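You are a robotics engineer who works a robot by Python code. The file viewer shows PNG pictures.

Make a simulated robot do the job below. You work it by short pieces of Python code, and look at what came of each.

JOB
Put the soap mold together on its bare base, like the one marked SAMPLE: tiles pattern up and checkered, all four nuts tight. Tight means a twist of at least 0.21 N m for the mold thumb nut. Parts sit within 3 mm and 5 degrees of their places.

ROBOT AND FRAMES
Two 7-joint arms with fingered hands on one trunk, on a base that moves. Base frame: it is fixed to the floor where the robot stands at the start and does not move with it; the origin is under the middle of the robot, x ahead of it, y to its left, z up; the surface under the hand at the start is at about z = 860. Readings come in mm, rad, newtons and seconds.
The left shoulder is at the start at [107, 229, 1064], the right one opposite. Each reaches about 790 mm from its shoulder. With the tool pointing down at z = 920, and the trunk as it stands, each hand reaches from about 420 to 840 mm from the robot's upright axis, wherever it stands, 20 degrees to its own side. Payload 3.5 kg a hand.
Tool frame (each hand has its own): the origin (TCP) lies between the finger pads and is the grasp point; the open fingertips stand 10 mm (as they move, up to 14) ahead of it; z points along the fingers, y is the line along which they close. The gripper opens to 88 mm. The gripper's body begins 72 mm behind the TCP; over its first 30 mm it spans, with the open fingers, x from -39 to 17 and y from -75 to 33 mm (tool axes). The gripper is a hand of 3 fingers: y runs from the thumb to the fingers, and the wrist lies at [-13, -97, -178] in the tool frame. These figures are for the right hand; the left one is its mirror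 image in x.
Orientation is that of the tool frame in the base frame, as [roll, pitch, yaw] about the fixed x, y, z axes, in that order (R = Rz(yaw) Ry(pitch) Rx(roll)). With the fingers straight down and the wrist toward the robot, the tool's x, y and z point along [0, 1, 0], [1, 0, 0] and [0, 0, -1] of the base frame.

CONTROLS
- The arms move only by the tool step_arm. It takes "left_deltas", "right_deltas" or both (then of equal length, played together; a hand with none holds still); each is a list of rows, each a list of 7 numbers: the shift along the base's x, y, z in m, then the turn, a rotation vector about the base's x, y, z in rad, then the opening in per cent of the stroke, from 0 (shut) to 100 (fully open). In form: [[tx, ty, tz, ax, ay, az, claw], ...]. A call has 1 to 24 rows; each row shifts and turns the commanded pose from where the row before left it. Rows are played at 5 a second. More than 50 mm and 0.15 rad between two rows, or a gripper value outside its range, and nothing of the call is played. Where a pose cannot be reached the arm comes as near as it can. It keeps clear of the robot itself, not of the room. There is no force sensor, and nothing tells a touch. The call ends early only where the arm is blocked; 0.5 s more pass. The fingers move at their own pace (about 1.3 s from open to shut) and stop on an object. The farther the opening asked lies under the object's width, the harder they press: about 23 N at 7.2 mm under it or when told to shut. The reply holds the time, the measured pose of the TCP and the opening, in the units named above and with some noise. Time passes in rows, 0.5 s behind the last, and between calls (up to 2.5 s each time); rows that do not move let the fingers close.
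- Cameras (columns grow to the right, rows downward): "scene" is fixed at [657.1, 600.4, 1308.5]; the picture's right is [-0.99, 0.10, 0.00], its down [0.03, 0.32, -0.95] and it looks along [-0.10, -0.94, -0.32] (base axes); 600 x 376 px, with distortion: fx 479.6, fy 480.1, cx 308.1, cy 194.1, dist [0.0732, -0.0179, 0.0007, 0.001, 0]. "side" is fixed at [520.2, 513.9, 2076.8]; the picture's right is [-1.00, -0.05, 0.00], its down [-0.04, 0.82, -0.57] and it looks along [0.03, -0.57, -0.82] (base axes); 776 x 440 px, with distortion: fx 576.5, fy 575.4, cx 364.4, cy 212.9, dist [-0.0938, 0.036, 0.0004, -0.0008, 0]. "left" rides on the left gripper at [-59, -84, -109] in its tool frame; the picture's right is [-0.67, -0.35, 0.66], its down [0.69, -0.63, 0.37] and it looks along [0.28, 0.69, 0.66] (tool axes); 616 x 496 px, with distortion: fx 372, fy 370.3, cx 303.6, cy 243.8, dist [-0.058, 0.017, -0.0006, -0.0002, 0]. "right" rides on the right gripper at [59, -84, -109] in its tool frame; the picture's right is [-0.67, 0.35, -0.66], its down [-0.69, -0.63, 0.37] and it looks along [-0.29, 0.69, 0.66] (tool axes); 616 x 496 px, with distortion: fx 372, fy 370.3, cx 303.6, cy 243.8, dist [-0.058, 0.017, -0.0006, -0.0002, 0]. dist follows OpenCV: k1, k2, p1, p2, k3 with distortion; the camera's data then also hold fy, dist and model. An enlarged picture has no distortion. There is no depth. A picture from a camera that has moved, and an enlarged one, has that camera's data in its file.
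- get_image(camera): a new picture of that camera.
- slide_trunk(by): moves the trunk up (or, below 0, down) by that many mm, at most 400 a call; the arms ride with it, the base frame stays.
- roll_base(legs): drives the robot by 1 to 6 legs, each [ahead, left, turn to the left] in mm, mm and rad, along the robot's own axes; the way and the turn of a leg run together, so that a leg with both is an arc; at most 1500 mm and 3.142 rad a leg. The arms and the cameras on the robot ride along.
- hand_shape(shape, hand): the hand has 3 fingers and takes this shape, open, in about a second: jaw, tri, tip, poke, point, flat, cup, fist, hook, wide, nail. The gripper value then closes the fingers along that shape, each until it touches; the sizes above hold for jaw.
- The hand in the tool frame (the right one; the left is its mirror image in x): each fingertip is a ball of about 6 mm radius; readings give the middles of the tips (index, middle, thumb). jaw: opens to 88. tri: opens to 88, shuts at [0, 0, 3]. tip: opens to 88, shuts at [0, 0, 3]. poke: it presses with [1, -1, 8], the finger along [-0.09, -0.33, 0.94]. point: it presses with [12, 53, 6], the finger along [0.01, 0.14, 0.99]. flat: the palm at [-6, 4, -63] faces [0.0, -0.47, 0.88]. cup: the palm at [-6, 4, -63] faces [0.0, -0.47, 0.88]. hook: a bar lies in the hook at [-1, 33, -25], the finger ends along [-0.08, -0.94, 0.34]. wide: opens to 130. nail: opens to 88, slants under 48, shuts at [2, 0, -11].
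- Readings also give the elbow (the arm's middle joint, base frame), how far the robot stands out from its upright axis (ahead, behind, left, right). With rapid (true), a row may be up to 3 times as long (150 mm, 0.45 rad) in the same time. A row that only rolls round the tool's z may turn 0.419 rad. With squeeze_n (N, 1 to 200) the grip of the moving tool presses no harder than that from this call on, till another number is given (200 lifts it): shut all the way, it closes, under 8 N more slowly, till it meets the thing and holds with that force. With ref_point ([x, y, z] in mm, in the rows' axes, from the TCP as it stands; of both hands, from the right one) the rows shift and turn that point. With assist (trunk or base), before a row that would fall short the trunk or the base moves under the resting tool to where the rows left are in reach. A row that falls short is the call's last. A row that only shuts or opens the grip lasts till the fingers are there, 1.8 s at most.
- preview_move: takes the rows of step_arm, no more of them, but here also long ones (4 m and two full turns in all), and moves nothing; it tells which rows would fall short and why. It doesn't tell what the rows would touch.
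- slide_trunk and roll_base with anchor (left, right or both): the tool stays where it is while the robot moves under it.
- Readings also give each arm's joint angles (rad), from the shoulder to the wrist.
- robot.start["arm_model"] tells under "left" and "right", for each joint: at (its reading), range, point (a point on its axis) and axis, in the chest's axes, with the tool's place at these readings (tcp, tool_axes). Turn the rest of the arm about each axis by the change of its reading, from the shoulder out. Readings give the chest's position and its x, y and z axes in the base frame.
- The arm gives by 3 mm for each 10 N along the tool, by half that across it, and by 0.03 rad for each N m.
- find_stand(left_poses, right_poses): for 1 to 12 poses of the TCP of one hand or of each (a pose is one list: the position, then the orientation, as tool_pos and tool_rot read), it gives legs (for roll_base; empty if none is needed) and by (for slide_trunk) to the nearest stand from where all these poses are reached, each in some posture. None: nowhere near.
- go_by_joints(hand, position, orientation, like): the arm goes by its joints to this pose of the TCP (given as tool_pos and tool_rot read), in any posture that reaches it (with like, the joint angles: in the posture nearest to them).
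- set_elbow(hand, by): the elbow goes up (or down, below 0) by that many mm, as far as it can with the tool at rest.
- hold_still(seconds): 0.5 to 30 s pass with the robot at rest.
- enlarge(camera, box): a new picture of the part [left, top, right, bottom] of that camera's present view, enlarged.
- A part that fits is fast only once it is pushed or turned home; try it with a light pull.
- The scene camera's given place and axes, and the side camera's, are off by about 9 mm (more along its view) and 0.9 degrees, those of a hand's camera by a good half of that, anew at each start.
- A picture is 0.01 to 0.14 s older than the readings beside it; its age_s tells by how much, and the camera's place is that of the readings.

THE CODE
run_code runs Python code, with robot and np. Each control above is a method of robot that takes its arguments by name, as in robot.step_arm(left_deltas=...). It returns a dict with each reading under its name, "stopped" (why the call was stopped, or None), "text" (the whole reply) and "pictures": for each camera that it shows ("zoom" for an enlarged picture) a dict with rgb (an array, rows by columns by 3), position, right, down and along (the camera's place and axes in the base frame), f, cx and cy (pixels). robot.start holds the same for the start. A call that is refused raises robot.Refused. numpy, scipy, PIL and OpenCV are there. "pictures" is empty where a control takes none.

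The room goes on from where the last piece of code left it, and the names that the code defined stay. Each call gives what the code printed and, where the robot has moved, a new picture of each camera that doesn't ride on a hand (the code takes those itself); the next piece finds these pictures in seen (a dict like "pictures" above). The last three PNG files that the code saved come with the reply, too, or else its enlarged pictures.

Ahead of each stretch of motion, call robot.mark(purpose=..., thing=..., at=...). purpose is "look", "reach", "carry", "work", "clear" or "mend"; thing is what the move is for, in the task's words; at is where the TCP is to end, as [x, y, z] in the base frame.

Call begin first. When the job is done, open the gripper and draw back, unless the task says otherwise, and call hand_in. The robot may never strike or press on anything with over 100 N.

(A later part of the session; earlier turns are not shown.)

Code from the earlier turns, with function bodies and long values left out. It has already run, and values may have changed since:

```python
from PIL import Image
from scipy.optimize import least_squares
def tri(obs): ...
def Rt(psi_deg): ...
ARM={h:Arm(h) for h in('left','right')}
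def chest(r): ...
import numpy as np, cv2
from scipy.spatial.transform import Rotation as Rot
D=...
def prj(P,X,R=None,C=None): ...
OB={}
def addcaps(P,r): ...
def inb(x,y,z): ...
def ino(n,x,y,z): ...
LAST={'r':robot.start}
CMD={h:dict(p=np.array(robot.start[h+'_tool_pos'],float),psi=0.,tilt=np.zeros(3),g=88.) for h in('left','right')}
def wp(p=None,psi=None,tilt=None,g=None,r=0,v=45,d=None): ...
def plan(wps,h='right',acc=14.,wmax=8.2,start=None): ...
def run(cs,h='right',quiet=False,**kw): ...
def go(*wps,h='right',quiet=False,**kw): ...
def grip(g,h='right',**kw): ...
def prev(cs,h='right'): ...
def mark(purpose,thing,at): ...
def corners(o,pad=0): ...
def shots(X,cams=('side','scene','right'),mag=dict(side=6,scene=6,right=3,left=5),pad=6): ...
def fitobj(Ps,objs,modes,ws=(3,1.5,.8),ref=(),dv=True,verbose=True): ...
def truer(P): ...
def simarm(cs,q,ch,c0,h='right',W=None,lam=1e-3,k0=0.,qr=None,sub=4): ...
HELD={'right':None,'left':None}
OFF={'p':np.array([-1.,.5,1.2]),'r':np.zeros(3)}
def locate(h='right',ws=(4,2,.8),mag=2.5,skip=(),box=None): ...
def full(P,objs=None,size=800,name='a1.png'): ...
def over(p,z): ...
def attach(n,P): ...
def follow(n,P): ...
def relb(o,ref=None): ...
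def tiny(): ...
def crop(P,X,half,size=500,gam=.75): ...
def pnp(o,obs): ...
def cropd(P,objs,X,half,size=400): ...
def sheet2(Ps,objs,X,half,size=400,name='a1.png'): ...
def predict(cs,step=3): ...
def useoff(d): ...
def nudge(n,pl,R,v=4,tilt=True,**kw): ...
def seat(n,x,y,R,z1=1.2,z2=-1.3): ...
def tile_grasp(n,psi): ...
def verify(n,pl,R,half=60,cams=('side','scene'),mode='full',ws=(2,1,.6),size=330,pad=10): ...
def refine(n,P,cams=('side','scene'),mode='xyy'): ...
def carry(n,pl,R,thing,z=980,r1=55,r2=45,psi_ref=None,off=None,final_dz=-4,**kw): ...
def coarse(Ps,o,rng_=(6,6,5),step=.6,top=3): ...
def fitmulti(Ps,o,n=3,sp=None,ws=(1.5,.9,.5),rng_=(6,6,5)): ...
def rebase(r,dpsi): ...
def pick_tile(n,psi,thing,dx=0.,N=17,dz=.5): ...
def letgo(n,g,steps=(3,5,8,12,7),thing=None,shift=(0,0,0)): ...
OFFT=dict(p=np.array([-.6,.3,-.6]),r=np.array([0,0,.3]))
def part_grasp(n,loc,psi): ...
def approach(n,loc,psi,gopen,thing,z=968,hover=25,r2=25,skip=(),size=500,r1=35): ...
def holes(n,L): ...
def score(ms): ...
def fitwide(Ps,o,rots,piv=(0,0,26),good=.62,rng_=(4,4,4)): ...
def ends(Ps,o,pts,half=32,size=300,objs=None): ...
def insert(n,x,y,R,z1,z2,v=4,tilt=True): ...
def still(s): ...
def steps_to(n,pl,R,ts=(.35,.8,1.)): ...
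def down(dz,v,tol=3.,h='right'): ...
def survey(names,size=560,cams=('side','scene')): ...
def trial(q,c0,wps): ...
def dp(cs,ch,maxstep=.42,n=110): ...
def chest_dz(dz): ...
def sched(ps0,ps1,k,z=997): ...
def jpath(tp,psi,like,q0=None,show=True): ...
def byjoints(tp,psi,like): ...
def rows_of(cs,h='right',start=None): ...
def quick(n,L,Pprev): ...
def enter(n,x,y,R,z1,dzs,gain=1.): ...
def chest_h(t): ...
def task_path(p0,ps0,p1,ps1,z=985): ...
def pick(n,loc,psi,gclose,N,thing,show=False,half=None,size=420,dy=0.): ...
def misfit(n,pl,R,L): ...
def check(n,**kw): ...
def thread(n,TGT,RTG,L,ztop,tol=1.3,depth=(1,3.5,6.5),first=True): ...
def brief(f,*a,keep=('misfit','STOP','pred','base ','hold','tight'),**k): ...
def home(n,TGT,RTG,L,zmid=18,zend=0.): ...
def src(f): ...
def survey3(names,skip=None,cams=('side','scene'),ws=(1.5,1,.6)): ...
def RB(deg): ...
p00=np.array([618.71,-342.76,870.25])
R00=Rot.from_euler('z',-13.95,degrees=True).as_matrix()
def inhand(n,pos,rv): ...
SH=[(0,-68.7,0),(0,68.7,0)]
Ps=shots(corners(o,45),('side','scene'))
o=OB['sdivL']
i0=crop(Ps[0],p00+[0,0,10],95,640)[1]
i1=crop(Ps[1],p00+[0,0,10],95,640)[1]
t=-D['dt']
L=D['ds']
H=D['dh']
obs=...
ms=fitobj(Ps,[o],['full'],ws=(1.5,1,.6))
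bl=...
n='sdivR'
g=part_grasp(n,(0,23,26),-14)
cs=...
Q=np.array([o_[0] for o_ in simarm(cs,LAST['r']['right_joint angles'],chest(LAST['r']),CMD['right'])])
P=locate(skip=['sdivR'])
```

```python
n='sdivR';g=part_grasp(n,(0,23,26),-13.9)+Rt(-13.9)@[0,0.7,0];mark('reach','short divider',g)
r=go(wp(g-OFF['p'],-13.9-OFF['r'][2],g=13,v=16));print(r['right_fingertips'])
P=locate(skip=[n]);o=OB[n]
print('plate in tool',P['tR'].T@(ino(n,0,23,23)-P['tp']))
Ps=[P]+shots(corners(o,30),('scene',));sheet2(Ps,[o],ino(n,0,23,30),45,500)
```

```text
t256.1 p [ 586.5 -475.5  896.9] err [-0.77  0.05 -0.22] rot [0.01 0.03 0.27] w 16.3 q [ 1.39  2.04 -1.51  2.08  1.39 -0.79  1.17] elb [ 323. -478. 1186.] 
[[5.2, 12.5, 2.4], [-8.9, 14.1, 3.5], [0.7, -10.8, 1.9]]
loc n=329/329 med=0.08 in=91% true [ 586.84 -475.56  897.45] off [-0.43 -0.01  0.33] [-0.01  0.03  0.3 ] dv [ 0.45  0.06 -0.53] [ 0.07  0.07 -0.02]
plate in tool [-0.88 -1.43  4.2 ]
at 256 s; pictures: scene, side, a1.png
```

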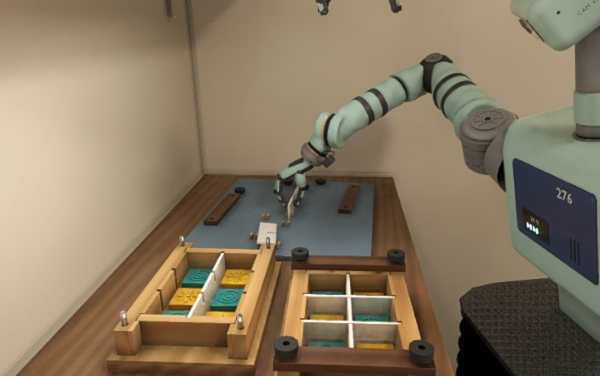

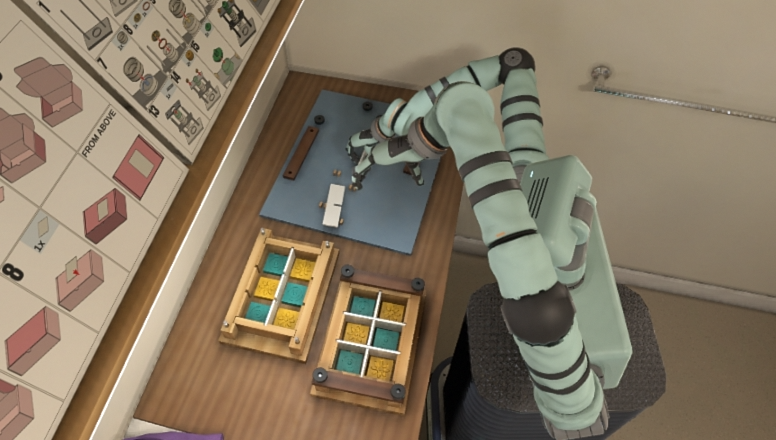

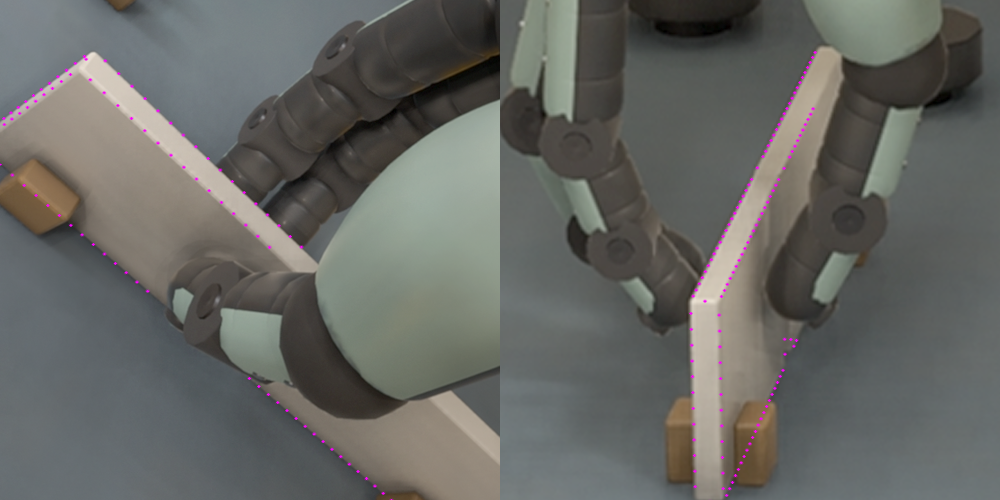

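```python
r=grip(1.5,squeeze_n=6);print(r['right_fingertips'])
def gfit(n,Ps,tys=(0,-3,3,-6,6),piv=(0,0,12)):
    o=OB[n];p0,R0=o['p'].copy(),o['R'].copy();res=[];piv=np.array(piv,float)
    for ty in tys:
        R=R0@Rot.from_euler('y',ty,degrees=True).as_matrix();o['R']=R;o['p']=p0+R0@piv-R@piv
        ms=fitobj(Ps,[o],['full'],ws=(1.5,1,.6),verbose=False);res.append((score(ms),o['p'].copy(),o['R'].copy()))
    res.sort(key=lambda x:-x[0]);o['score'],o['p'],o['R']=res[0];print('scores',[round(x[0],2) for x in res]);fitobj(Ps,[o],['full'],ws=(.6,))
def look3(n,pad=12):
    o=OB[n];P=locate(skip=[n]);Ps=[P]+shots(corners(o,pad),('side','scene'));rt=truer(P)
    for Q in Ps: addcaps(Q,rt)
    return Ps
Ps=look3(n,25);gfit(n,Ps);attach(n,Ps[0]);HELD['right']=n;sheet2([Ps[0],Ps[2]],[o],ino(n,0,23,30),45,500)
```

```text
t256.8 p [ 586.4 -475.5  896.9] err [-0.87  0.05 -0.22] rot [-0.1   0.06  0.27] w 9.6 q [ 1.39  2.04 -1.51  2.08  1.39 -0.79  1.17] elb [ 323. -478. 1186.] 
[[4.7, 9.9, 3.3], [-9.3, 11.6, 3.0], [-0.3, -9.6, 2.5]]
loc n=334/334 med=0.09 in=91% true [ 586.67 -475.55  897.58] off [-0.61 -0.    0.46] [-0.02  0.05  0.33] dv [ 0.28  0.13 -0.45] [ 0.08  0.05 -0.04]
scores [np.float64(0.5), np.float64(0.38), np.float64(0.34), np.float64(0.29), np.float64(0.23)]
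sdivR [ 578.82 -498.29  873.15] yaw -14.75 tilt [-1.6  -4.53] ['right n=62/110 med=0.36 in=61%', 'scene n=94/98 med=0.07 in=93%']
in hand [-23.94  -2.21  24.44] [-1.61 -4.56 -1.07]
at 257 s; pictures: scene, side, a1.png
```

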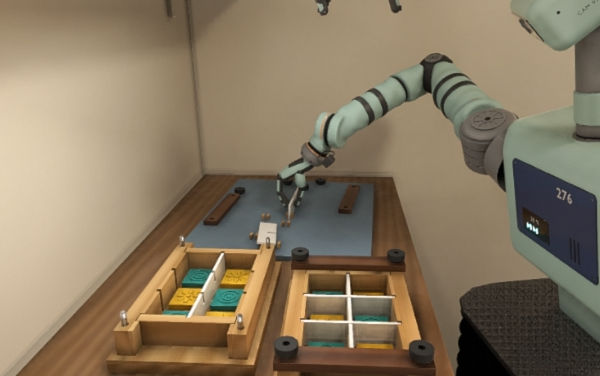

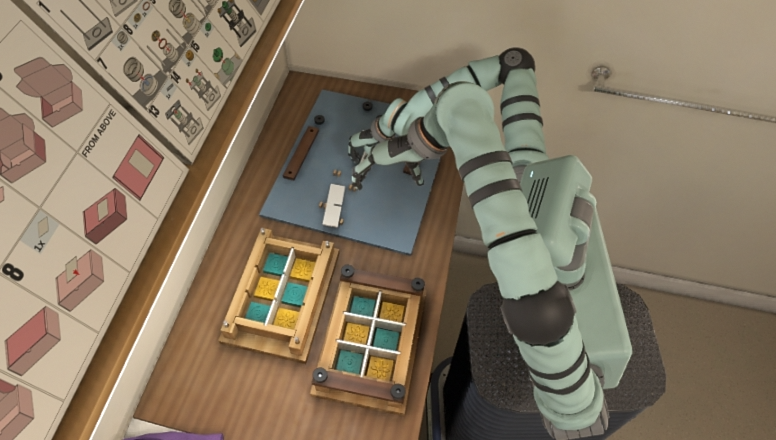

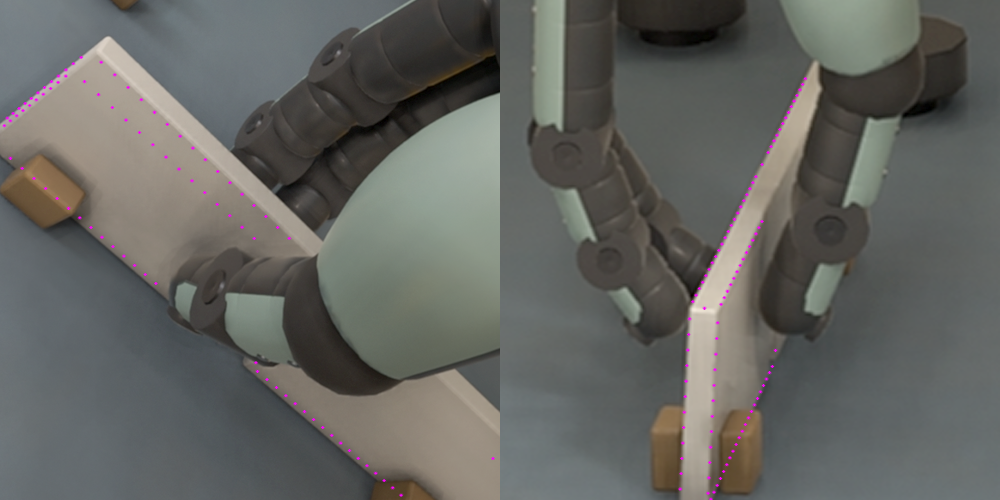

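```python
r=still(0.5);print(r['right_fingertips'])
o['p']=np.array([579.72,-498.4,870.25]);o['R']=Rot.from_euler('z',-13.9,degrees=True).as_matrix()
Ps=look3(n,25);gfit(n,Ps,tys=(0,-3,3,-6,6,-8,8),piv=(0,0,6));attach(n,Ps[0]);sheet2([Ps[0],Ps[2]],[o],ino(n,0,23,30),45,500)
```

```text
t257.7 p [ 586.4 -475.5  896.8] err [-0.87  0.05 -0.32] rot [-0.1   0.06  0.27] w 6.9 q [ 1.39  2.04 -1.51  2.08  1.39 -0.79  1.17] elb [ 323. -478. 1186.] 
[[5.3, 6.8, 1.7], [-9.1, 5.6, 3.2], [-0.8, -7.7, 1.1]]
loc n=333/333 med=0.09 in=92% true [ 586.72 -475.57  897.4 ] off [-0.55 -0.02  0.28] [-0.02  0.05  0.33] dv [ 0.41  0.12 -0.57] [ 0.07  0.07 -0.03]
scores [np.float64(0.7), np.float64(0.7), np.float64(0.69), np.float64(0.46), np.float64(0.42), np.float64(0.29), np.float64(0.28)]
sdivR [ 579.57 -498.17  870.88] yaw -14.26 tilt [0.55 3.92] ['right n=108/112 med=0.04 in=88%', 'side n=4/6 med=0.56 in=25%', 'scene n=121/123 med=0.11 in=95%']
in hand [-23.64  -1.56  26.54] [ 0.6   3.88 -0.54]
at 258 s; pictures: scene, side, a1.png
```

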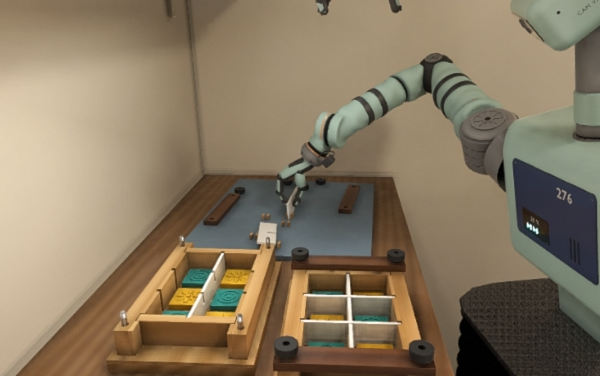

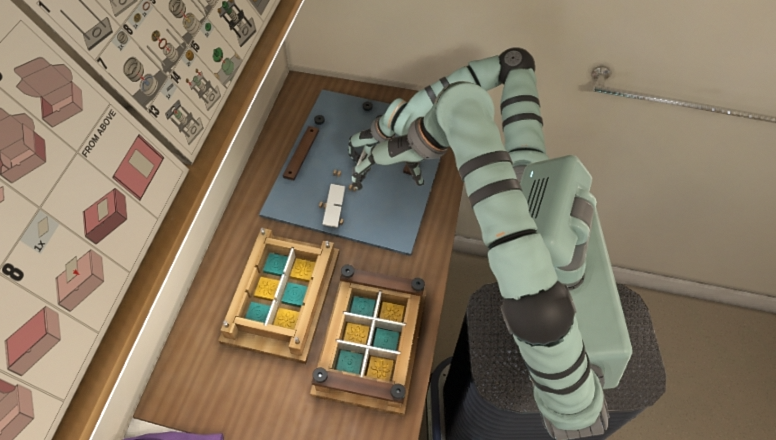

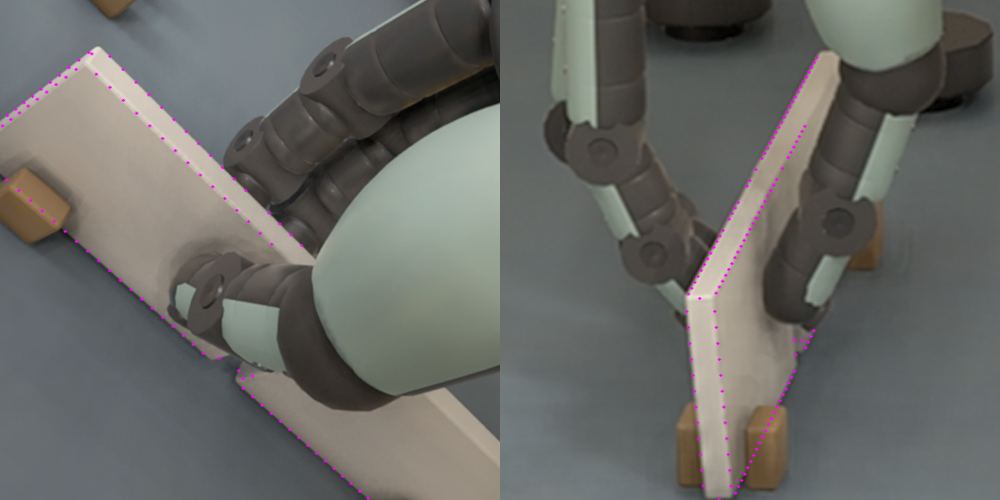

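```python
mark('carry','short divider',inb(-23,33,27))
c0=CMD['right'];r=run([dict(c0,p=c0['p']+[0,0,d]) for d in (2.5,7)]);print(r['right_fingertips'])
def recheck(n,tys=(0,-3,3,-6,6),pad=25,show=True,half=45,at=(0,23,30),size=450,cams=(0,2)):
    o=OB[n];P=locate(skip=[n]);follow(n,P);Ps=[P]+shots(corners(o,pad),('side','scene'));rt=truer(P)
    for Q in Ps: addcaps(Q,rt)
    gfit(n,Ps,tys,piv=o['R'].T@(P['tp']+P['tR']@[0,0,3]-o['p']));attach(n,P)
    if show: sheet2([Ps[i] for i in cams],[o],ino(n,*at),half,size)
    else: tiny()
    return Ps
Ps=recheck(n)
```

```text
t258.4 p [ 587.3 -476.   904.4] err [ 0.03 -0.45  0.28] rot [0.01 0.03 0.27] w 6.4 q [ 1.39  2.05 -1.5   2.08  1.42 -0.8   1.15] elb [ 319. -476. 1191.] 
[[5.3, 6.8, 1.7], [-10.0, 5.6, 2.4], [0.0, -7.8, 1.8]]
loc n=342/342 med=0.10 in=91% true [ 586.95 -476.27  903.95] off [-0.33 -0.72 -0.17] [-0.02  0.03  0.32] dv [-0.37 -0.54  0.15] [-0.07  0.06 -0.08]
scores [np.float64(0.69), np.float64(0.69), np.float64(0.69), np.float64(0.52), np.float64(0.2)]
sdivR [ 579.87 -498.39  876.74] yaw -14.49 tilt [1.99 2.74] ['right n=112/117 med=0.04 in=89%', 'side n=7/12 med=0.63 in=43%', 'scene n=119/119 med=0.12 in=97%']
in hand [-23.15  -1.61  27.22] [ 2.04  2.71 -0.79]
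at 258 s; pictures: scene, side, a1.png
```

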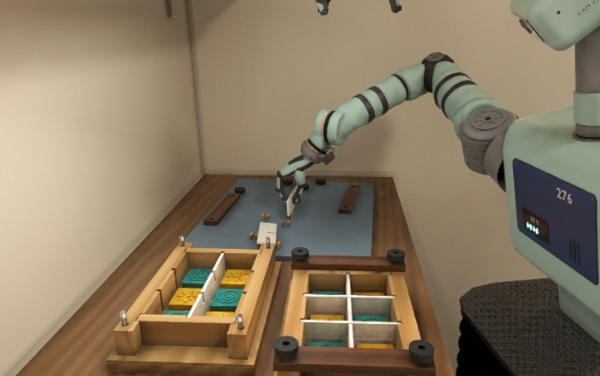

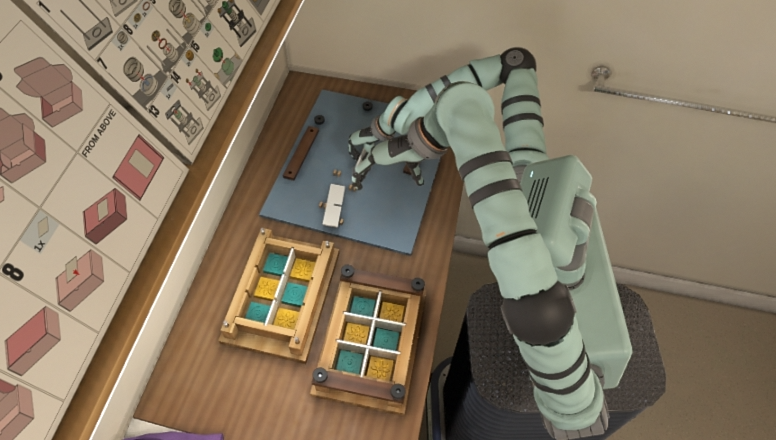

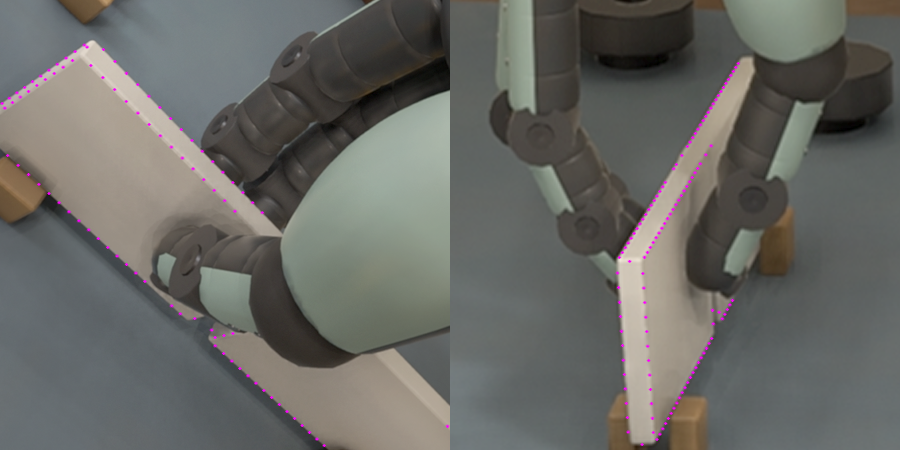

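```python
r=still(1.0);print(r['right_fingertips']);Ps=recheck(n,tys=(0,),show=False)
```

```text
t259.4 p [ 587.5 -475.7  904.4] err [ 0.23 -0.15  0.28] rot [ 0.01  0.03 -0.13] w 4.0 q [ 1.39  2.04 -1.5   2.08  1.42 -0.81  1.16] elb [ 319. -477. 1189.] 
[[5.3, 6.8, 1.7], [-10.0, 5.6, 2.4], [0.0, -7.8, 1.8]]
loc n=338/338 med=0.09 in=91% true [ 586.95 -475.91  904.36] off [-0.32 -0.36  0.24] [ 0.15  0.13 -0.07] dv [ 0.24 -0.27 -0.2 ] [ 0.01 -0.05 -0.06]
scores [np.float64(0.69)]
sdivR [ 579.78 -498.4   876.62] yaw -14.55 tilt [1.43 2.24] ['right n=114/119 med=0.04 in=91%', 'side n=4/11 med=0.44 in=25%', 'scene n=118/118 med=0.13 in=96%']
in hand [-23.61  -1.39  27.7 ] [ 1.32  2.07 -0.45]
at 259 s; pictures: scene, side
```

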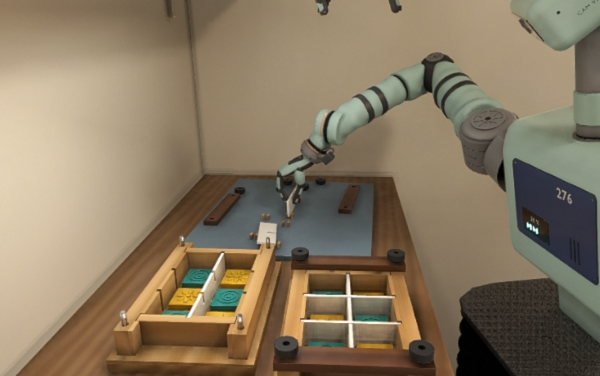

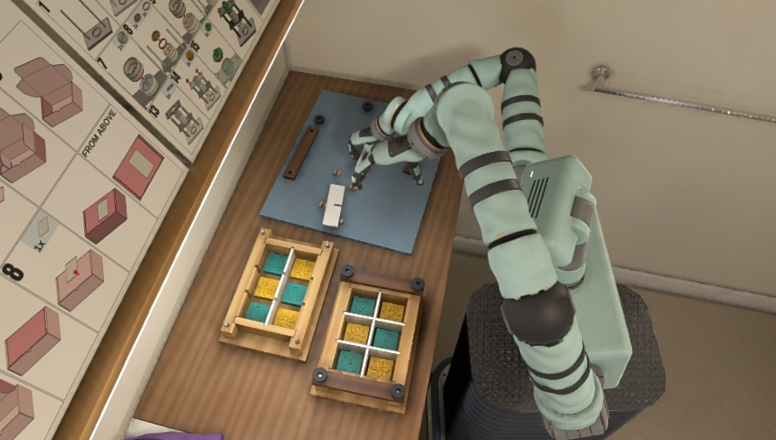

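```python
c0=CMD['right'];r=run([dict(c0,p=c0['p']+[0,0,d]) for d in (3,8,13,15)]);print(r['right_fingertips']);Ps=recheck(n,tys=(0,-3,3),size=400)
```

```text
t260.6 p [ 587.4 -476.1  918.6] err [ 0.13 -0.55 -0.52] rot [ 0.05  0.2  -0.19] w 3.6 q [ 1.41  2.06 -1.47  2.08  1.49 -0.85  1.12] elb [ 311. -477. 1195.] 
[[5.1, 6.0, 2.3], [-8.0, 4.4, 3.4], [0.0, -7.8, 1.8]]
loc n=358/358 med=0.10 in=90% true [ 586.71 -476.23  918.85] off [-0.57 -0.68 -0.27] [ 0.07  0.12 -0.16] dv [ 0.82 -1.53  0.29] [ 0.06 -0.02 -0.04]
scores [np.float64(0.25), np.float64(0.22), np.float64(0.21)]
sdivR [ 578.18 -497.29  892.46] yaw -13.74 tilt [1.95 4.57] ['right n=65/118 med=0.09 in=91%', 'side n=5/20 med=0.60 in=40%', 'scene n=58/129 med=0.31 in=59%']
in hand [-22.52  -3.02  26.38] [1.89 4.45 0.41]
at 261 s; pictures: scene, side, a1.png
```

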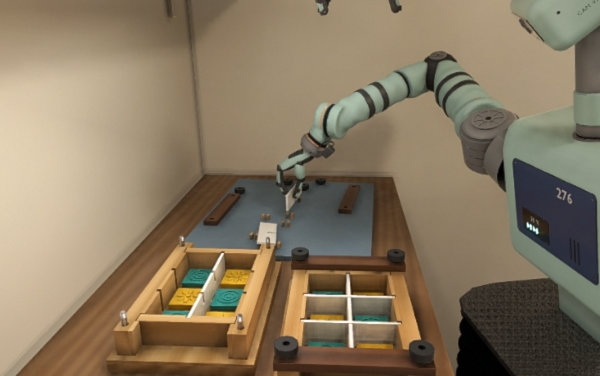

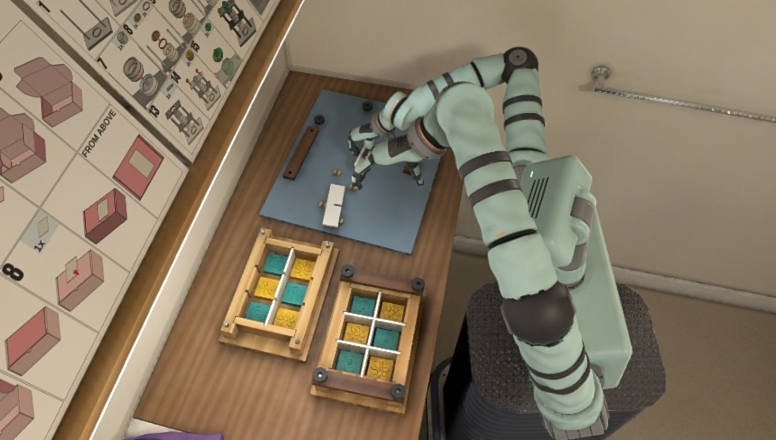

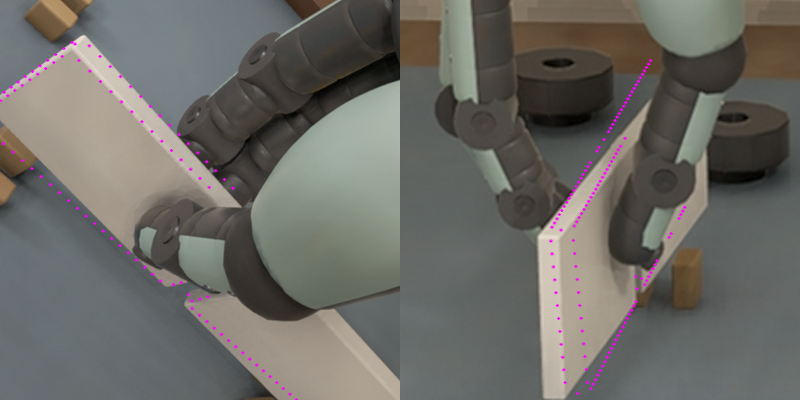

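```python
def wfit(n,Ps,yaws=(0,-3,3,-6,6,-9,9),tys=(0,),txs=(0,),good=.66):
    o=OB[n];P=Ps[0];piv=o['R'].T@(P['tp']+P['tR']@[0,0,3]-o['p'])
    fitwide(Ps,o,[(tx,ty,y) for tx in txs for ty in tys for y in yaws],piv=piv,good=good,rng_=(3,3,3));attach(n,P)
def recheck(n,pad=30,show=True,half=75,size=400,cams=(0,2),good=.62,**k):
    o=OB[n];P=locate(skip=[n]);follow(n,P);Ps=[P]+shots(corners(o,pad),('side','scene'));rt=truer(P)
    for Q in Ps: addcaps(Q,rt)
    wfit(n,Ps,good=good,**k);p,y,t=relb(o);print('IN BASE',n,p,'yaw %.2f'%y,'tilt',t)
    if show: sheet2([Ps[i] for i in cams],[o],corners(o).mean(0),half,size)
    else: tiny()
    return Ps
inhand(n,[-23.6,-1.4,27.7],[1.3,2,-0.5])
Ps=recheck(n,tys=(0,-4,4))
```

```text
loc n=358/358 med=0.10 in=91% true [ 586.73 -476.22  918.82] off [-0.55 -0.67 -0.3 ] [ 0.06  0.12 -0.17] dv [ 0.84 -1.5   0.25] [ 0.06 -0.01 -0.04]
[((0, 0, 0), np.float64(0.31)), ((0, 0, -3), np.float64(0.78))]
sdivR [ 578.2  -497.94  891.35] yaw -18.37 tilt [1.19 0.48] ['right n=125/134 med=0.03 in=100%', 'side n=11/18 med=0.04 in=73%', 'scene n=116/116 med=0.09 in=98%']
in hand [-23.16  -2.86  27.47] [ 1.18  0.3  -4.14]
IN BASE sdivR [ -94.78 -440.34   11.35] yaw -8.19 tilt [1.24 0.3 ]
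at 261 s; pictures: a1.png
```

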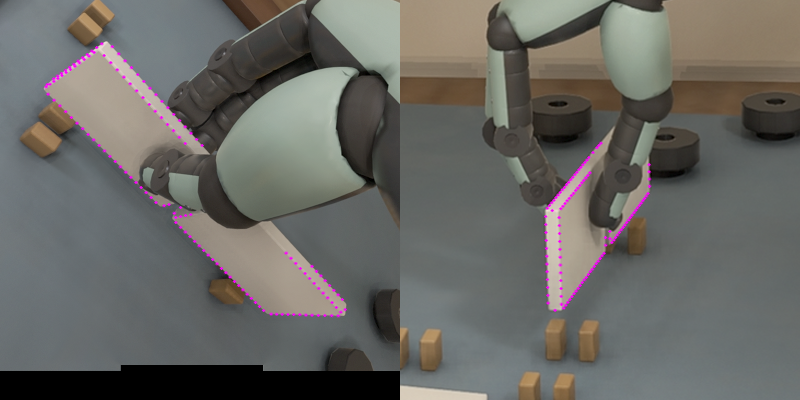

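```python
RTG=RB(90-0.26);TGT=(-0.2,32.8)
r=carry(n,(*TGT,50),RTG,'short divider',z=979,r1=40,r2=18,final_dz=-50)
Ps=recheck(n,tys=(0,-4,4),cams=(0,1,2),half=85);print(misfit(n,(*TGT,0),RTG,SH))
```

```text
pred end [ 1.67  0.78 -1.16  1.2   2.35 -1.35 -0.35] elb [ 560. -230. 1110.] minz 1110 minV -477 margin 0.44 j4 err 0.0
16 every row is in reach
t264.8 p [731.3 -43.4 956.6] err [-0.6   0.83 -0.5 ] rot [ 0.01  0.1  -0.09] w 4.0 q [ 1.7   0.8  -1.23  1.21  2.38 -1.31 -0.37] elb [ 559. -230. 1120.] 
loc n=870/1042 med=0.08 in=95% true [731.25 -43.79 957.04] off [-0.64  0.44 -0.06] [-0.12  0.06 -0.19] dv [ 0.16 -1.29 -0.15] [-0.11 -0.04  0.01]
[((0, 0, 0), np.float64(0.78))]
sdivR [754.16 -49.23 929.72] yaw 79.56 tilt [1.54 0.48] ['right n=138/138 med=0.04 in=99%', 'side n=128/129 med=0.11 in=91%', 'scene n=156/164 med=0.06 in=99%']
in hand [-22.83  -2.88  27.77] [ 2.69  0.6  -3.96]
IN BASE sdivR [-0.86 32.4  49.72] yaw 89.73 tilt [-0.47  1.54]
[[-0.69 -0.42 47.87]
 [-0.64 -0.37 51.57]]
at 265 s; pictures: scene, side, a1.png
```

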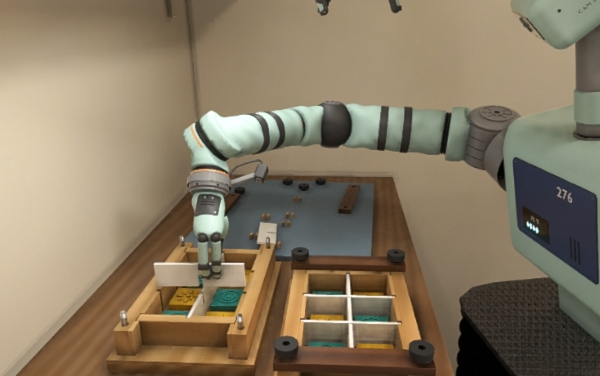

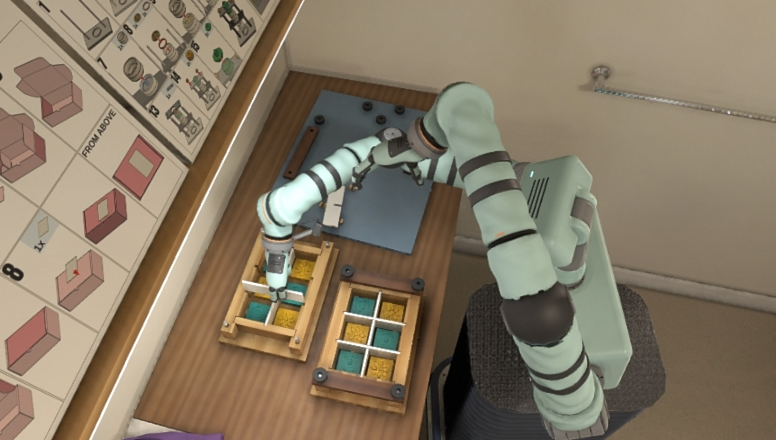

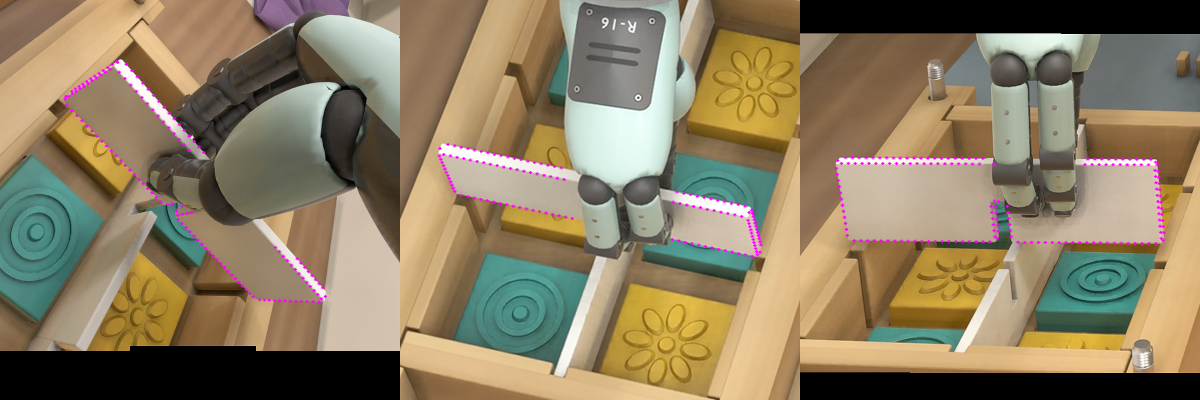

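```python
steps_to(n,(*TGT,42.5),RTG,ts=(.25,.6,.9,1.))
Ps=recheck(n,show=False);print(misfit(n,(*TGT,0),RTG,SH))
```

```text
step [-0.04  0.18 -7.86] 0.02 [ 0.19 -1.6  -0.01]
t265.6 p [730.5 -44.4 950.4] err [-1.36 -0.35  1.16] rot [ 0.06  0.24 -0.09] w 4.0 q [ 1.68  0.81 -1.22  1.24  2.33 -1.26 -0.38] elb [ 556. -237. 1114.] 
loc n=795/833 med=0.09 in=95% true [730.6  -44.7  949.59] off [-1.26 -0.65  0.35] [ 0.09  0.21 -0.13] dv [-0.09 -0.33 -0.26] [-0.15  0.16  0.01]
[((0, 0, 0), np.float64(0.81))]
sdivR [754.16 -49.9  922.75] yaw 79.61 tilt [ 0.29 -0.11] ['right n=137/138 med=0.05 in=99%', 'side n=130/131 med=0.05 in=97%', 'scene n=156/164 med=0.04 in=95%']
in hand [-22.78  -2.87  27.85] [ 2.81  0.66 -3.98]
IN BASE sdivR [-0.74 31.74 42.75] yaw 89.79 tilt [0.11 0.29]
[[-0.54 -1.   42.4 ]
 [-0.54 -1.12 43.1 ]]
at 266 s; pictures: scene, side
```

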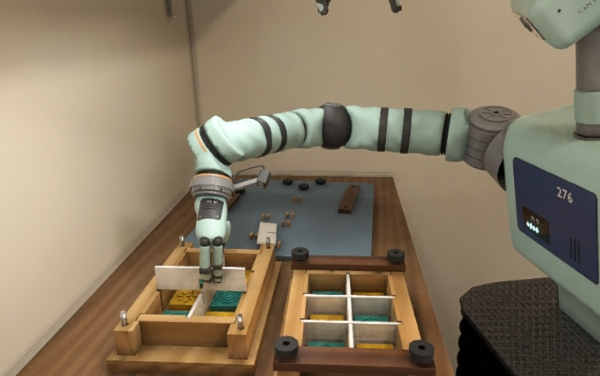

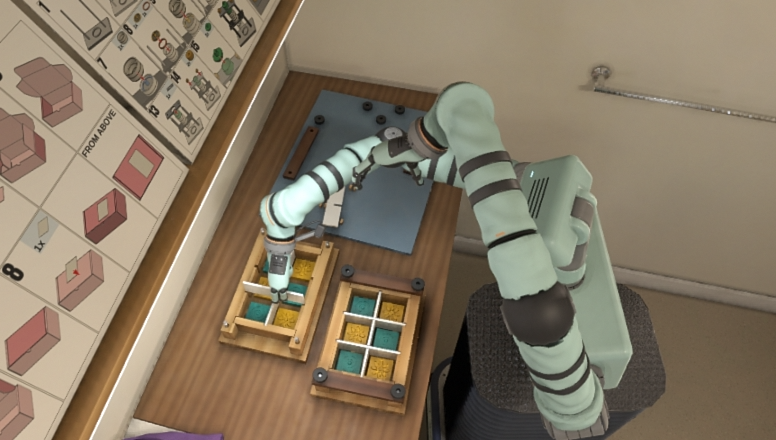

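```python
steps_to(n,(*TGT,41.5),RTG,ts=(.7,1.))
Ps=recheck(n,show=False);e=misfit(n,(*TGT,0),RTG,SH);print(e)
if np.abs(e[:,1]).max()<0.75 and np.abs(e[:,0]).max()<1:
    enter(n,*TGT,RTG,41,(1,3,5.5),gain=.7)
    Ps=recheck(n,cams=(0,1,2),half=85);print(misfit(n,(*TGT,0),RTG,SH))
```

```text
step [ 0.6   1.04 -1.37] -0.05 [-0.16 -0.27  0.  ]
t266.1 p [730.7 -44.5 948.3] err [-1.76 -1.49  0.43] rot [ 0.29  0.09 -0.03] w 4.0 q [ 1.67  0.81 -1.22  1.25  2.33 -1.25 -0.39] elb [ 558. -237. 1114.] 
loc n=779/785 med=0.09 in=97% true [731.45 -44.09 947.74] off [-1.01 -1.08 -0.13] [ 0.26  0.06 -0.07] dv [-2.39 -0.93  0.55] [-0.07 -0.04 -0.02]
[((0, 0, 0), np.float64(0.81))]
sdivR [755.18 -49.33 921.1 ] yaw 79.62 tilt [-0.1  -0.19] ['right n=137/138 med=0.05 in=99%', 'side n=127/130 med=0.05 in=95%', 'scene n=153/164 med=0.04 in=99%']
in hand [-22.76  -2.91  27.81] [ 2.82  0.66 -3.97]
IN BASE sdivR [ 0.16 32.49 41.1 ] yaw 89.79 tilt [ 0.19 -0.1 ]
[[ 0.36 -0.25 41.21]
 [ 0.36 -0.38 40.98]]
corr [-0.17  0.33 -0.06] -0.06 [-0.17  0.13  0.01]
t267.2 p [732.3 -42.6 942.2] err [ 0.01  0.08 -0.11] rot [ 0.02  0.13 -0.06] w 4.0 q [ 1.67  0.8  -1.23  1.24  2.32 -1.25 -0.39] elb [ 560. -236. 1113.] 
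loc n=755/768 med=0.09 in=97% true [731.71 -42.8  942.33] off [-0.58 -0.12  0.02] [ 0.02  0.05 -0.01] dv [0.19 0.09 0.24] [-0.15  0.06 -0.09]
[((0, 0, 0), np.float64(0.81))]
sdivR [755.36 -48.41 915.64] yaw 79.54 tilt [-0.01  0.69] ['right n=136/137 med=0.05 in=99%', 'side n=123/125 med=0.06 in=94%', 'scene n=152/157 med=0.05 in=98%']
in hand [-22.76  -3.1   27.85] [ 2.88  1.13 -4.05]
IN BASE sdivR [ 0.18 33.42 35.64] yaw 89.71 tilt [-0.69 -0.  ]
[[ 0.38  0.59 35.65]
 [ 0.38  0.65 35.64]]
at 267 s; pictures: scene, side, a1.png
```

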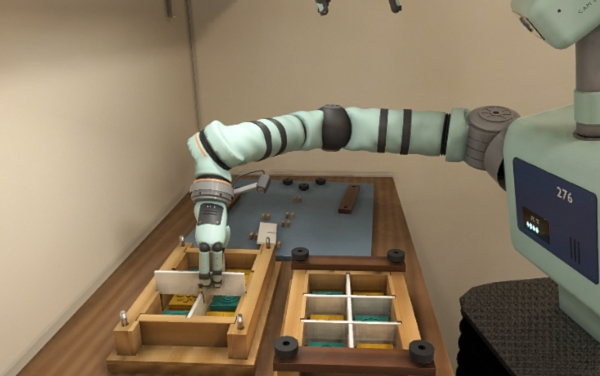

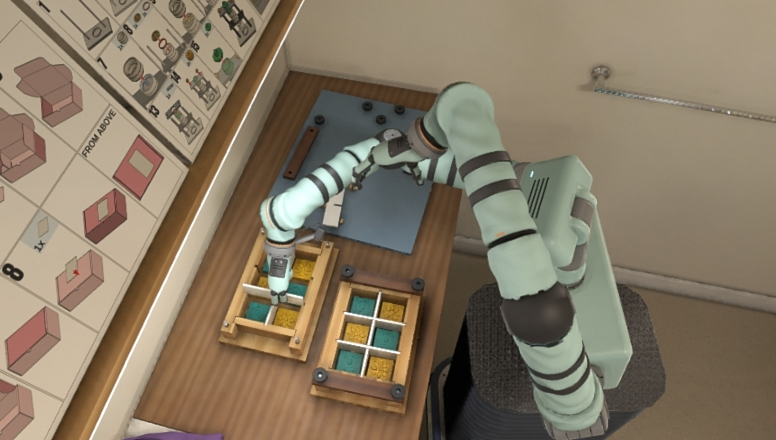

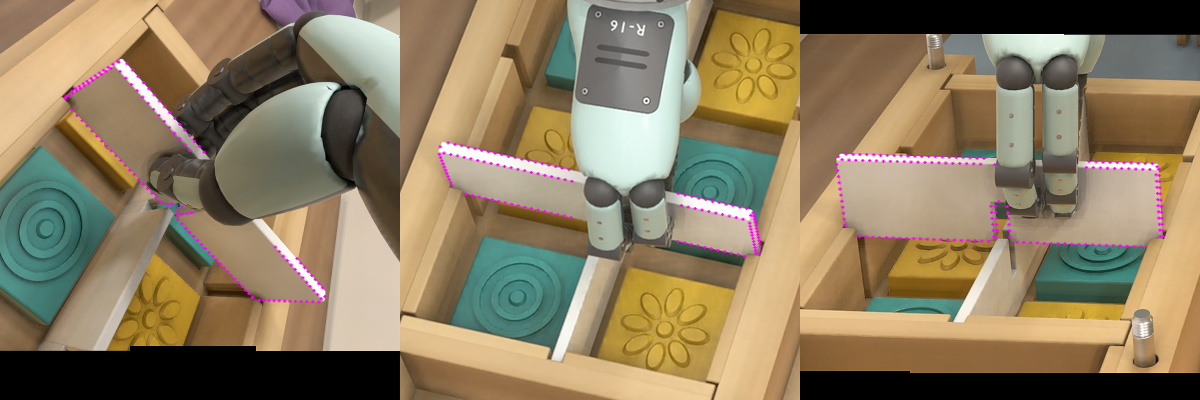

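```python
TGT=(-0.32,33.6)
steps_to(n,(*TGT,20.8),RTG,ts=(.15,.45,.8,1.))
Ps=recheck(n,show=False);print(misfit(n,(*TGT,0),RTG,SH))
fitobj(Ps,[OB['ldiv']],['full'],ws=(1.2,.6),verbose=False);print(relb(OB['ldiv']))
Image.fromarray(np.hstack([cropd(P,[OB[n],OB['ldiv']],inb(0,33,35),25,400) for P in Ps])).save('a1.png')
```

```text
step [ -0.51  -0.07 -14.83] 0.03 [ 0.69 -0.12 -0.02]
t268.5 p [729.9 -43.7 926.7] err [-1.88 -0.96 -0.78] rot [-0.09  0.24 -0.  ] w 4.0 q [ 1.63  0.8  -1.22  1.25  2.29 -1.22 -0.41] elb [ 559. -240. 1100.] 
loc n=680/702 med=0.10 in=94% true [730.89 -43.4  926.68] off [-0.89 -0.66 -0.8 ] [-0.13  0.19 -0.05] dv [ 0.09  0.31 -0.01] [-0.03  0.11 -0.  ]
[((0, 0, 0), np.float64(0.83))]
sdivR [754.54 -48.59 899.83] yaw 79.59 tilt [ 0.28 -0.24] ['right n=110/110 med=0.03 in=100%', 'side n=107/108 med=0.07 in=97%', 'scene n=126/126 med=0.08 in=98%']
in hand [-22.74  -2.92  27.95] [ 3.04  0.71 -3.99]
IN BASE sdivR [-0.6  33.1  19.83] yaw 89.77 tilt [0.24 0.28]
[[-0.28 -0.46 19.5 ]
 [-0.28 -0.54 20.16]]
(array([-0.36,  0.98,  0.09]), np.float64(0.08494743165377798), array([ 0.09, -0.13]))
at 268 s; pictures: scene, side, a1.png
```

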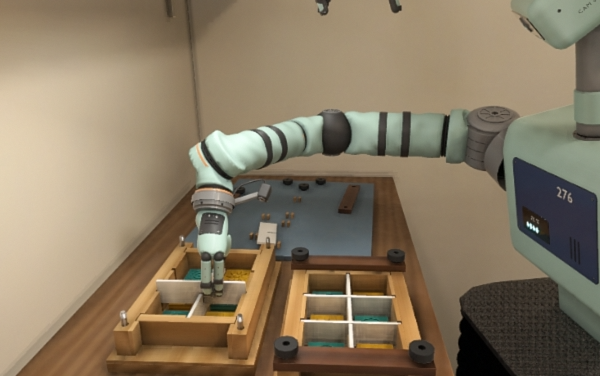

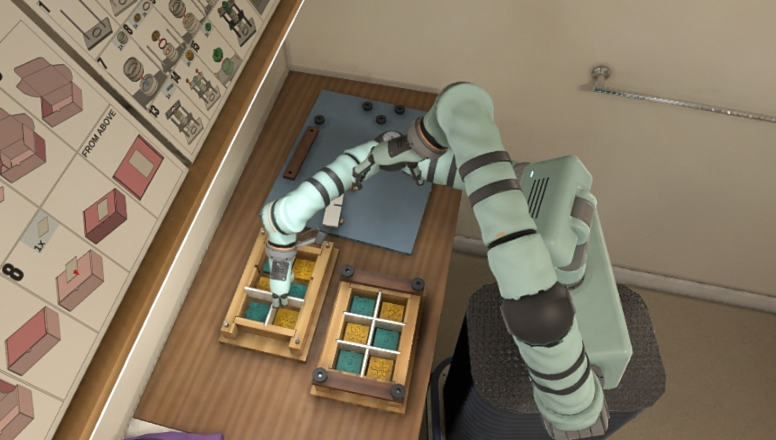

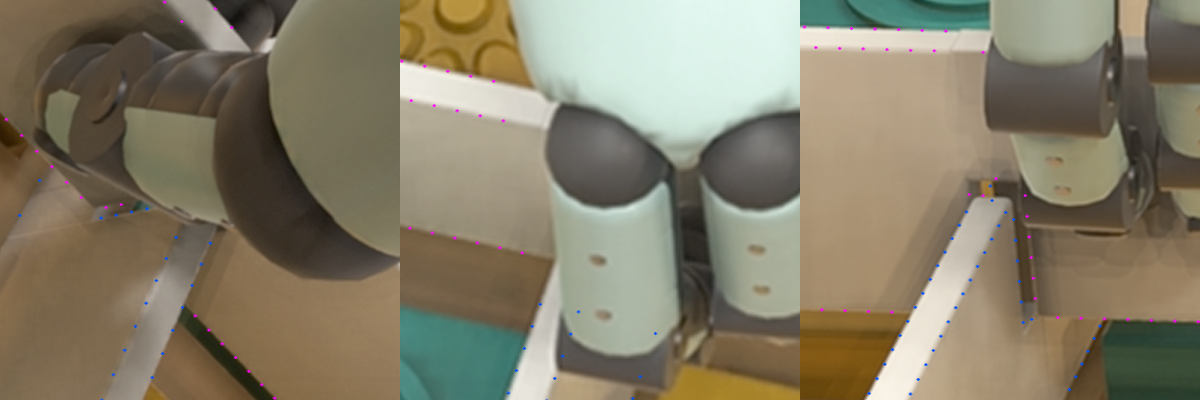

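```python
TGT=(-0.32,34.0)
enter(n,*TGT,RTG,19.8,(1,3,5.5),gain=1.)
Ps=recheck(n,show=False);print(misfit(n,(*TGT,0),RTG,SH))
```

```text
corr [ 0.33  0.98 -0.15] -0.03 [-0.28 -0.23  0.  ]
t269.5 p [731.8 -42.7 921.3] err [-0.31 -0.94 -0.53] rot [ 0.21  0.07 -0.02] w 4.3 q [ 1.62  0.79 -1.22  1.25  2.28 -1.21 -0.42] elb [ 558. -236. 1098.] 
loc n=669/677 med=0.10 in=90% true [731.67 -42.43 921.2 ] off [-0.44 -0.67 -0.63] [ 0.16 -0.   -0.04] dv [-0.84  0.5   0.76] [-0.16  0.14 -0.05]
[((0, 0, 0), np.float64(0.83))]
sdivR [754.97 -48.   894.41] yaw 79.27 tilt [ 0.36 -0.01] ['right n=104/104 med=0.03 in=100%', 'side n=101/101 med=0.06 in=97%', 'scene n=116/117 med=0.06 in=98%']
in hand [-22.24  -3.35  28.03] [ 3.54  1.01 -4.29]
IN BASE sdivR [-0.28 33.76 14.41] yaw 89.44 tilt [0.01 0.36]
[[ 0.03 -0.6  13.98]
 [ 0.04  0.11 14.84]]
at 270 s; pictures: scene, side
```

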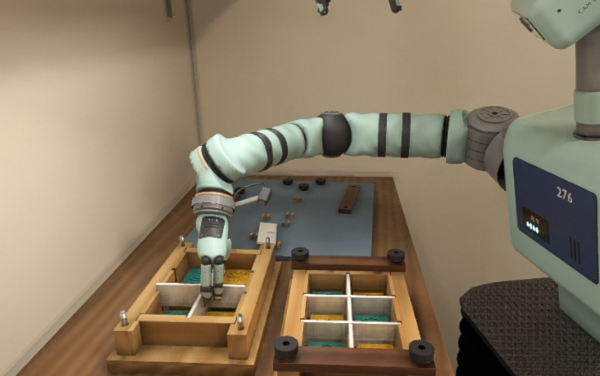

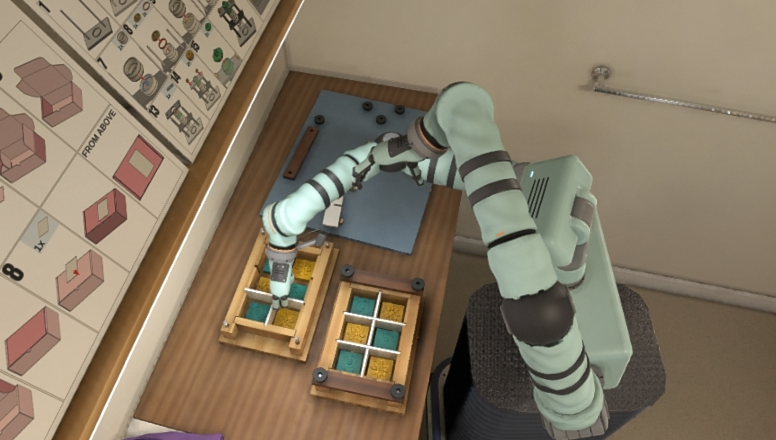

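```python
TGT=(-0.3,32.2)
steps_to(n,(*TGT,0.1),RTG,ts=(.2,.5,.8,.95,1.))
Ps=recheck(n,cams=(0,1,2),half=85);print(misfit(n,(*TGT,0),RTG,SH))
fitobj(Ps,[OB['ldiv']],['full'],ws=(1.2,.6),verbose=False);print(relb(OB['ldiv']))
```

```text
step [ -0.48  -1.62 -14.46] 0.30 [-0.05 -0.35 -0.  ]
t270.8 p [732.7 -43.6 907.7] err [ 1.08 -0.22  0.33] rot [ 0.39  0.4  -0.32] w 2.7 q [ 1.59  0.79 -1.22  1.26  2.25 -1.18 -0.43] elb [ 560. -238. 1091.] 
loc n=582/602 med=0.08 in=92% true [730.79 -43.57 907.35] off [-0.83 -0.19 -0.02] [ 0.24  0.35 -0.38] dv [-0.46  0.4   0.11] [-0.08  0.11 -0.07]
[((0, 0, 0), np.float64(0.89))]
sdivR [754.19 -49.43 880.44] yaw 79.25 tilt [0.03 1.97] ['right n=52/52 med=0.03 in=98%', 'side n=84/84 med=0.03 in=100%', 'scene n=65/66 med=0.02 in=98%']
in hand [-22.37  -3.63  28.15] [ 3.29  3.   -4.21]
IN BASE sdivR [-0.8  32.21  0.44] yaw 89.43 tilt [-1.97  0.05]
[[-0.5  -0.36  0.41]
 [-0.49  0.38  0.48]]
(array([-0.01, -0.01, -0.17]), np.float64(0.2618195443216029), array([ 0.23, -0.26]))
at 271 s; pictures: scene, side, a1.png
```

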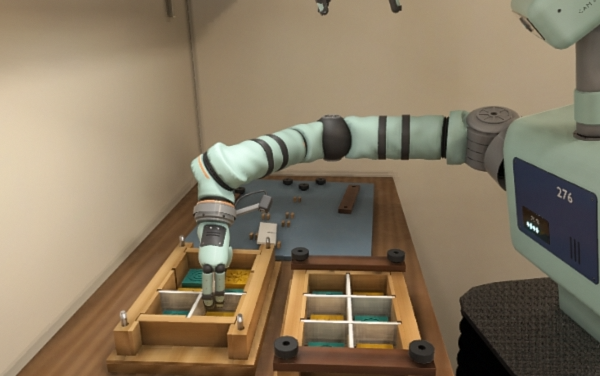

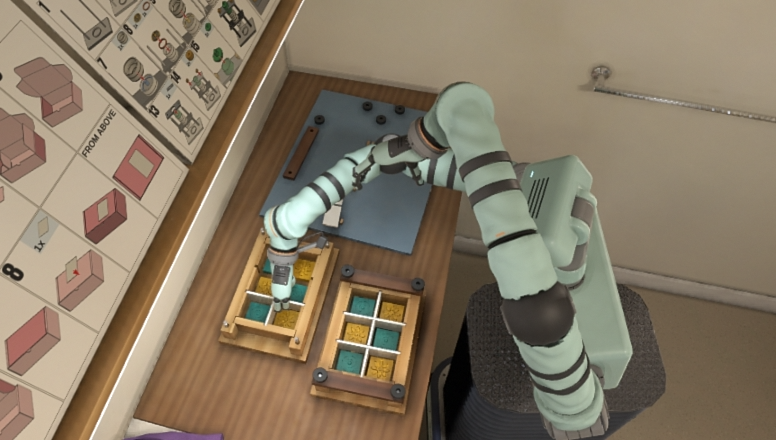

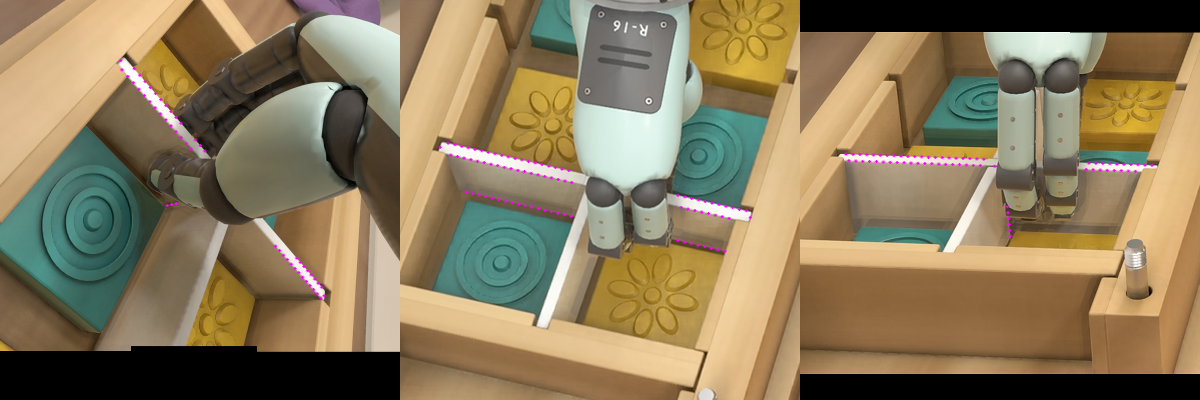

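```python
letgo(n,17,steps=(3,5,8,12,12),thing='short divider')
Ps=survey3(['sdivR','ldiv','endR','endL','wallF','wallN'],skip=['sdivR','ldiv'])
Image.fromarray(np.hstack([cropd(P,[OB['sdivR'],OB['ldiv']],inb(0,0,25),150,500) for P in Ps[1:]])).save('a1.png')
```

```text
t273.5 p [730.9 -44.1 947.2] err [-0.72 -0.72 -0.17] rot [ 0.21 -0.21 -0.15] w 15.5 q [ 1.68  0.82 -1.23  1.27  2.32 -1.23 -0.39] elb [ 558. -241. 1115.] 
loc n=749/753 med=0.09 in=90% true [731.03 -44.11 947.42] off [-0.6  -0.73  0.05] [ 0.22 -0.17 -0.28] dv [ 0.17  0.28 -0.37] [-0.12  0.1   0.07]
sdivR  [-0.8  32.28  0.43]   89.42 [-0.84  0.04] 0.82
ldiv   [-0.42  0.66  0.06]    0.01 [-0.05 -0.1 ] 0.86
endR   [ -0.28 104.52   0.17]   89.99 [-0.06 -0.  ] 0.76
endL   [   0.07 -106.11    0.25]  -90.18 [-1.71 -0.18] 0.79
wallF  [80.   -0.58  0.25]    0.15 [-0.04 -0.23] 0.71
wallN  [-79.88   0.71   0.15] -179.81 [-0.01 -0.04] 0.82
at 274 s; pictures: scene, side, a1.png
```

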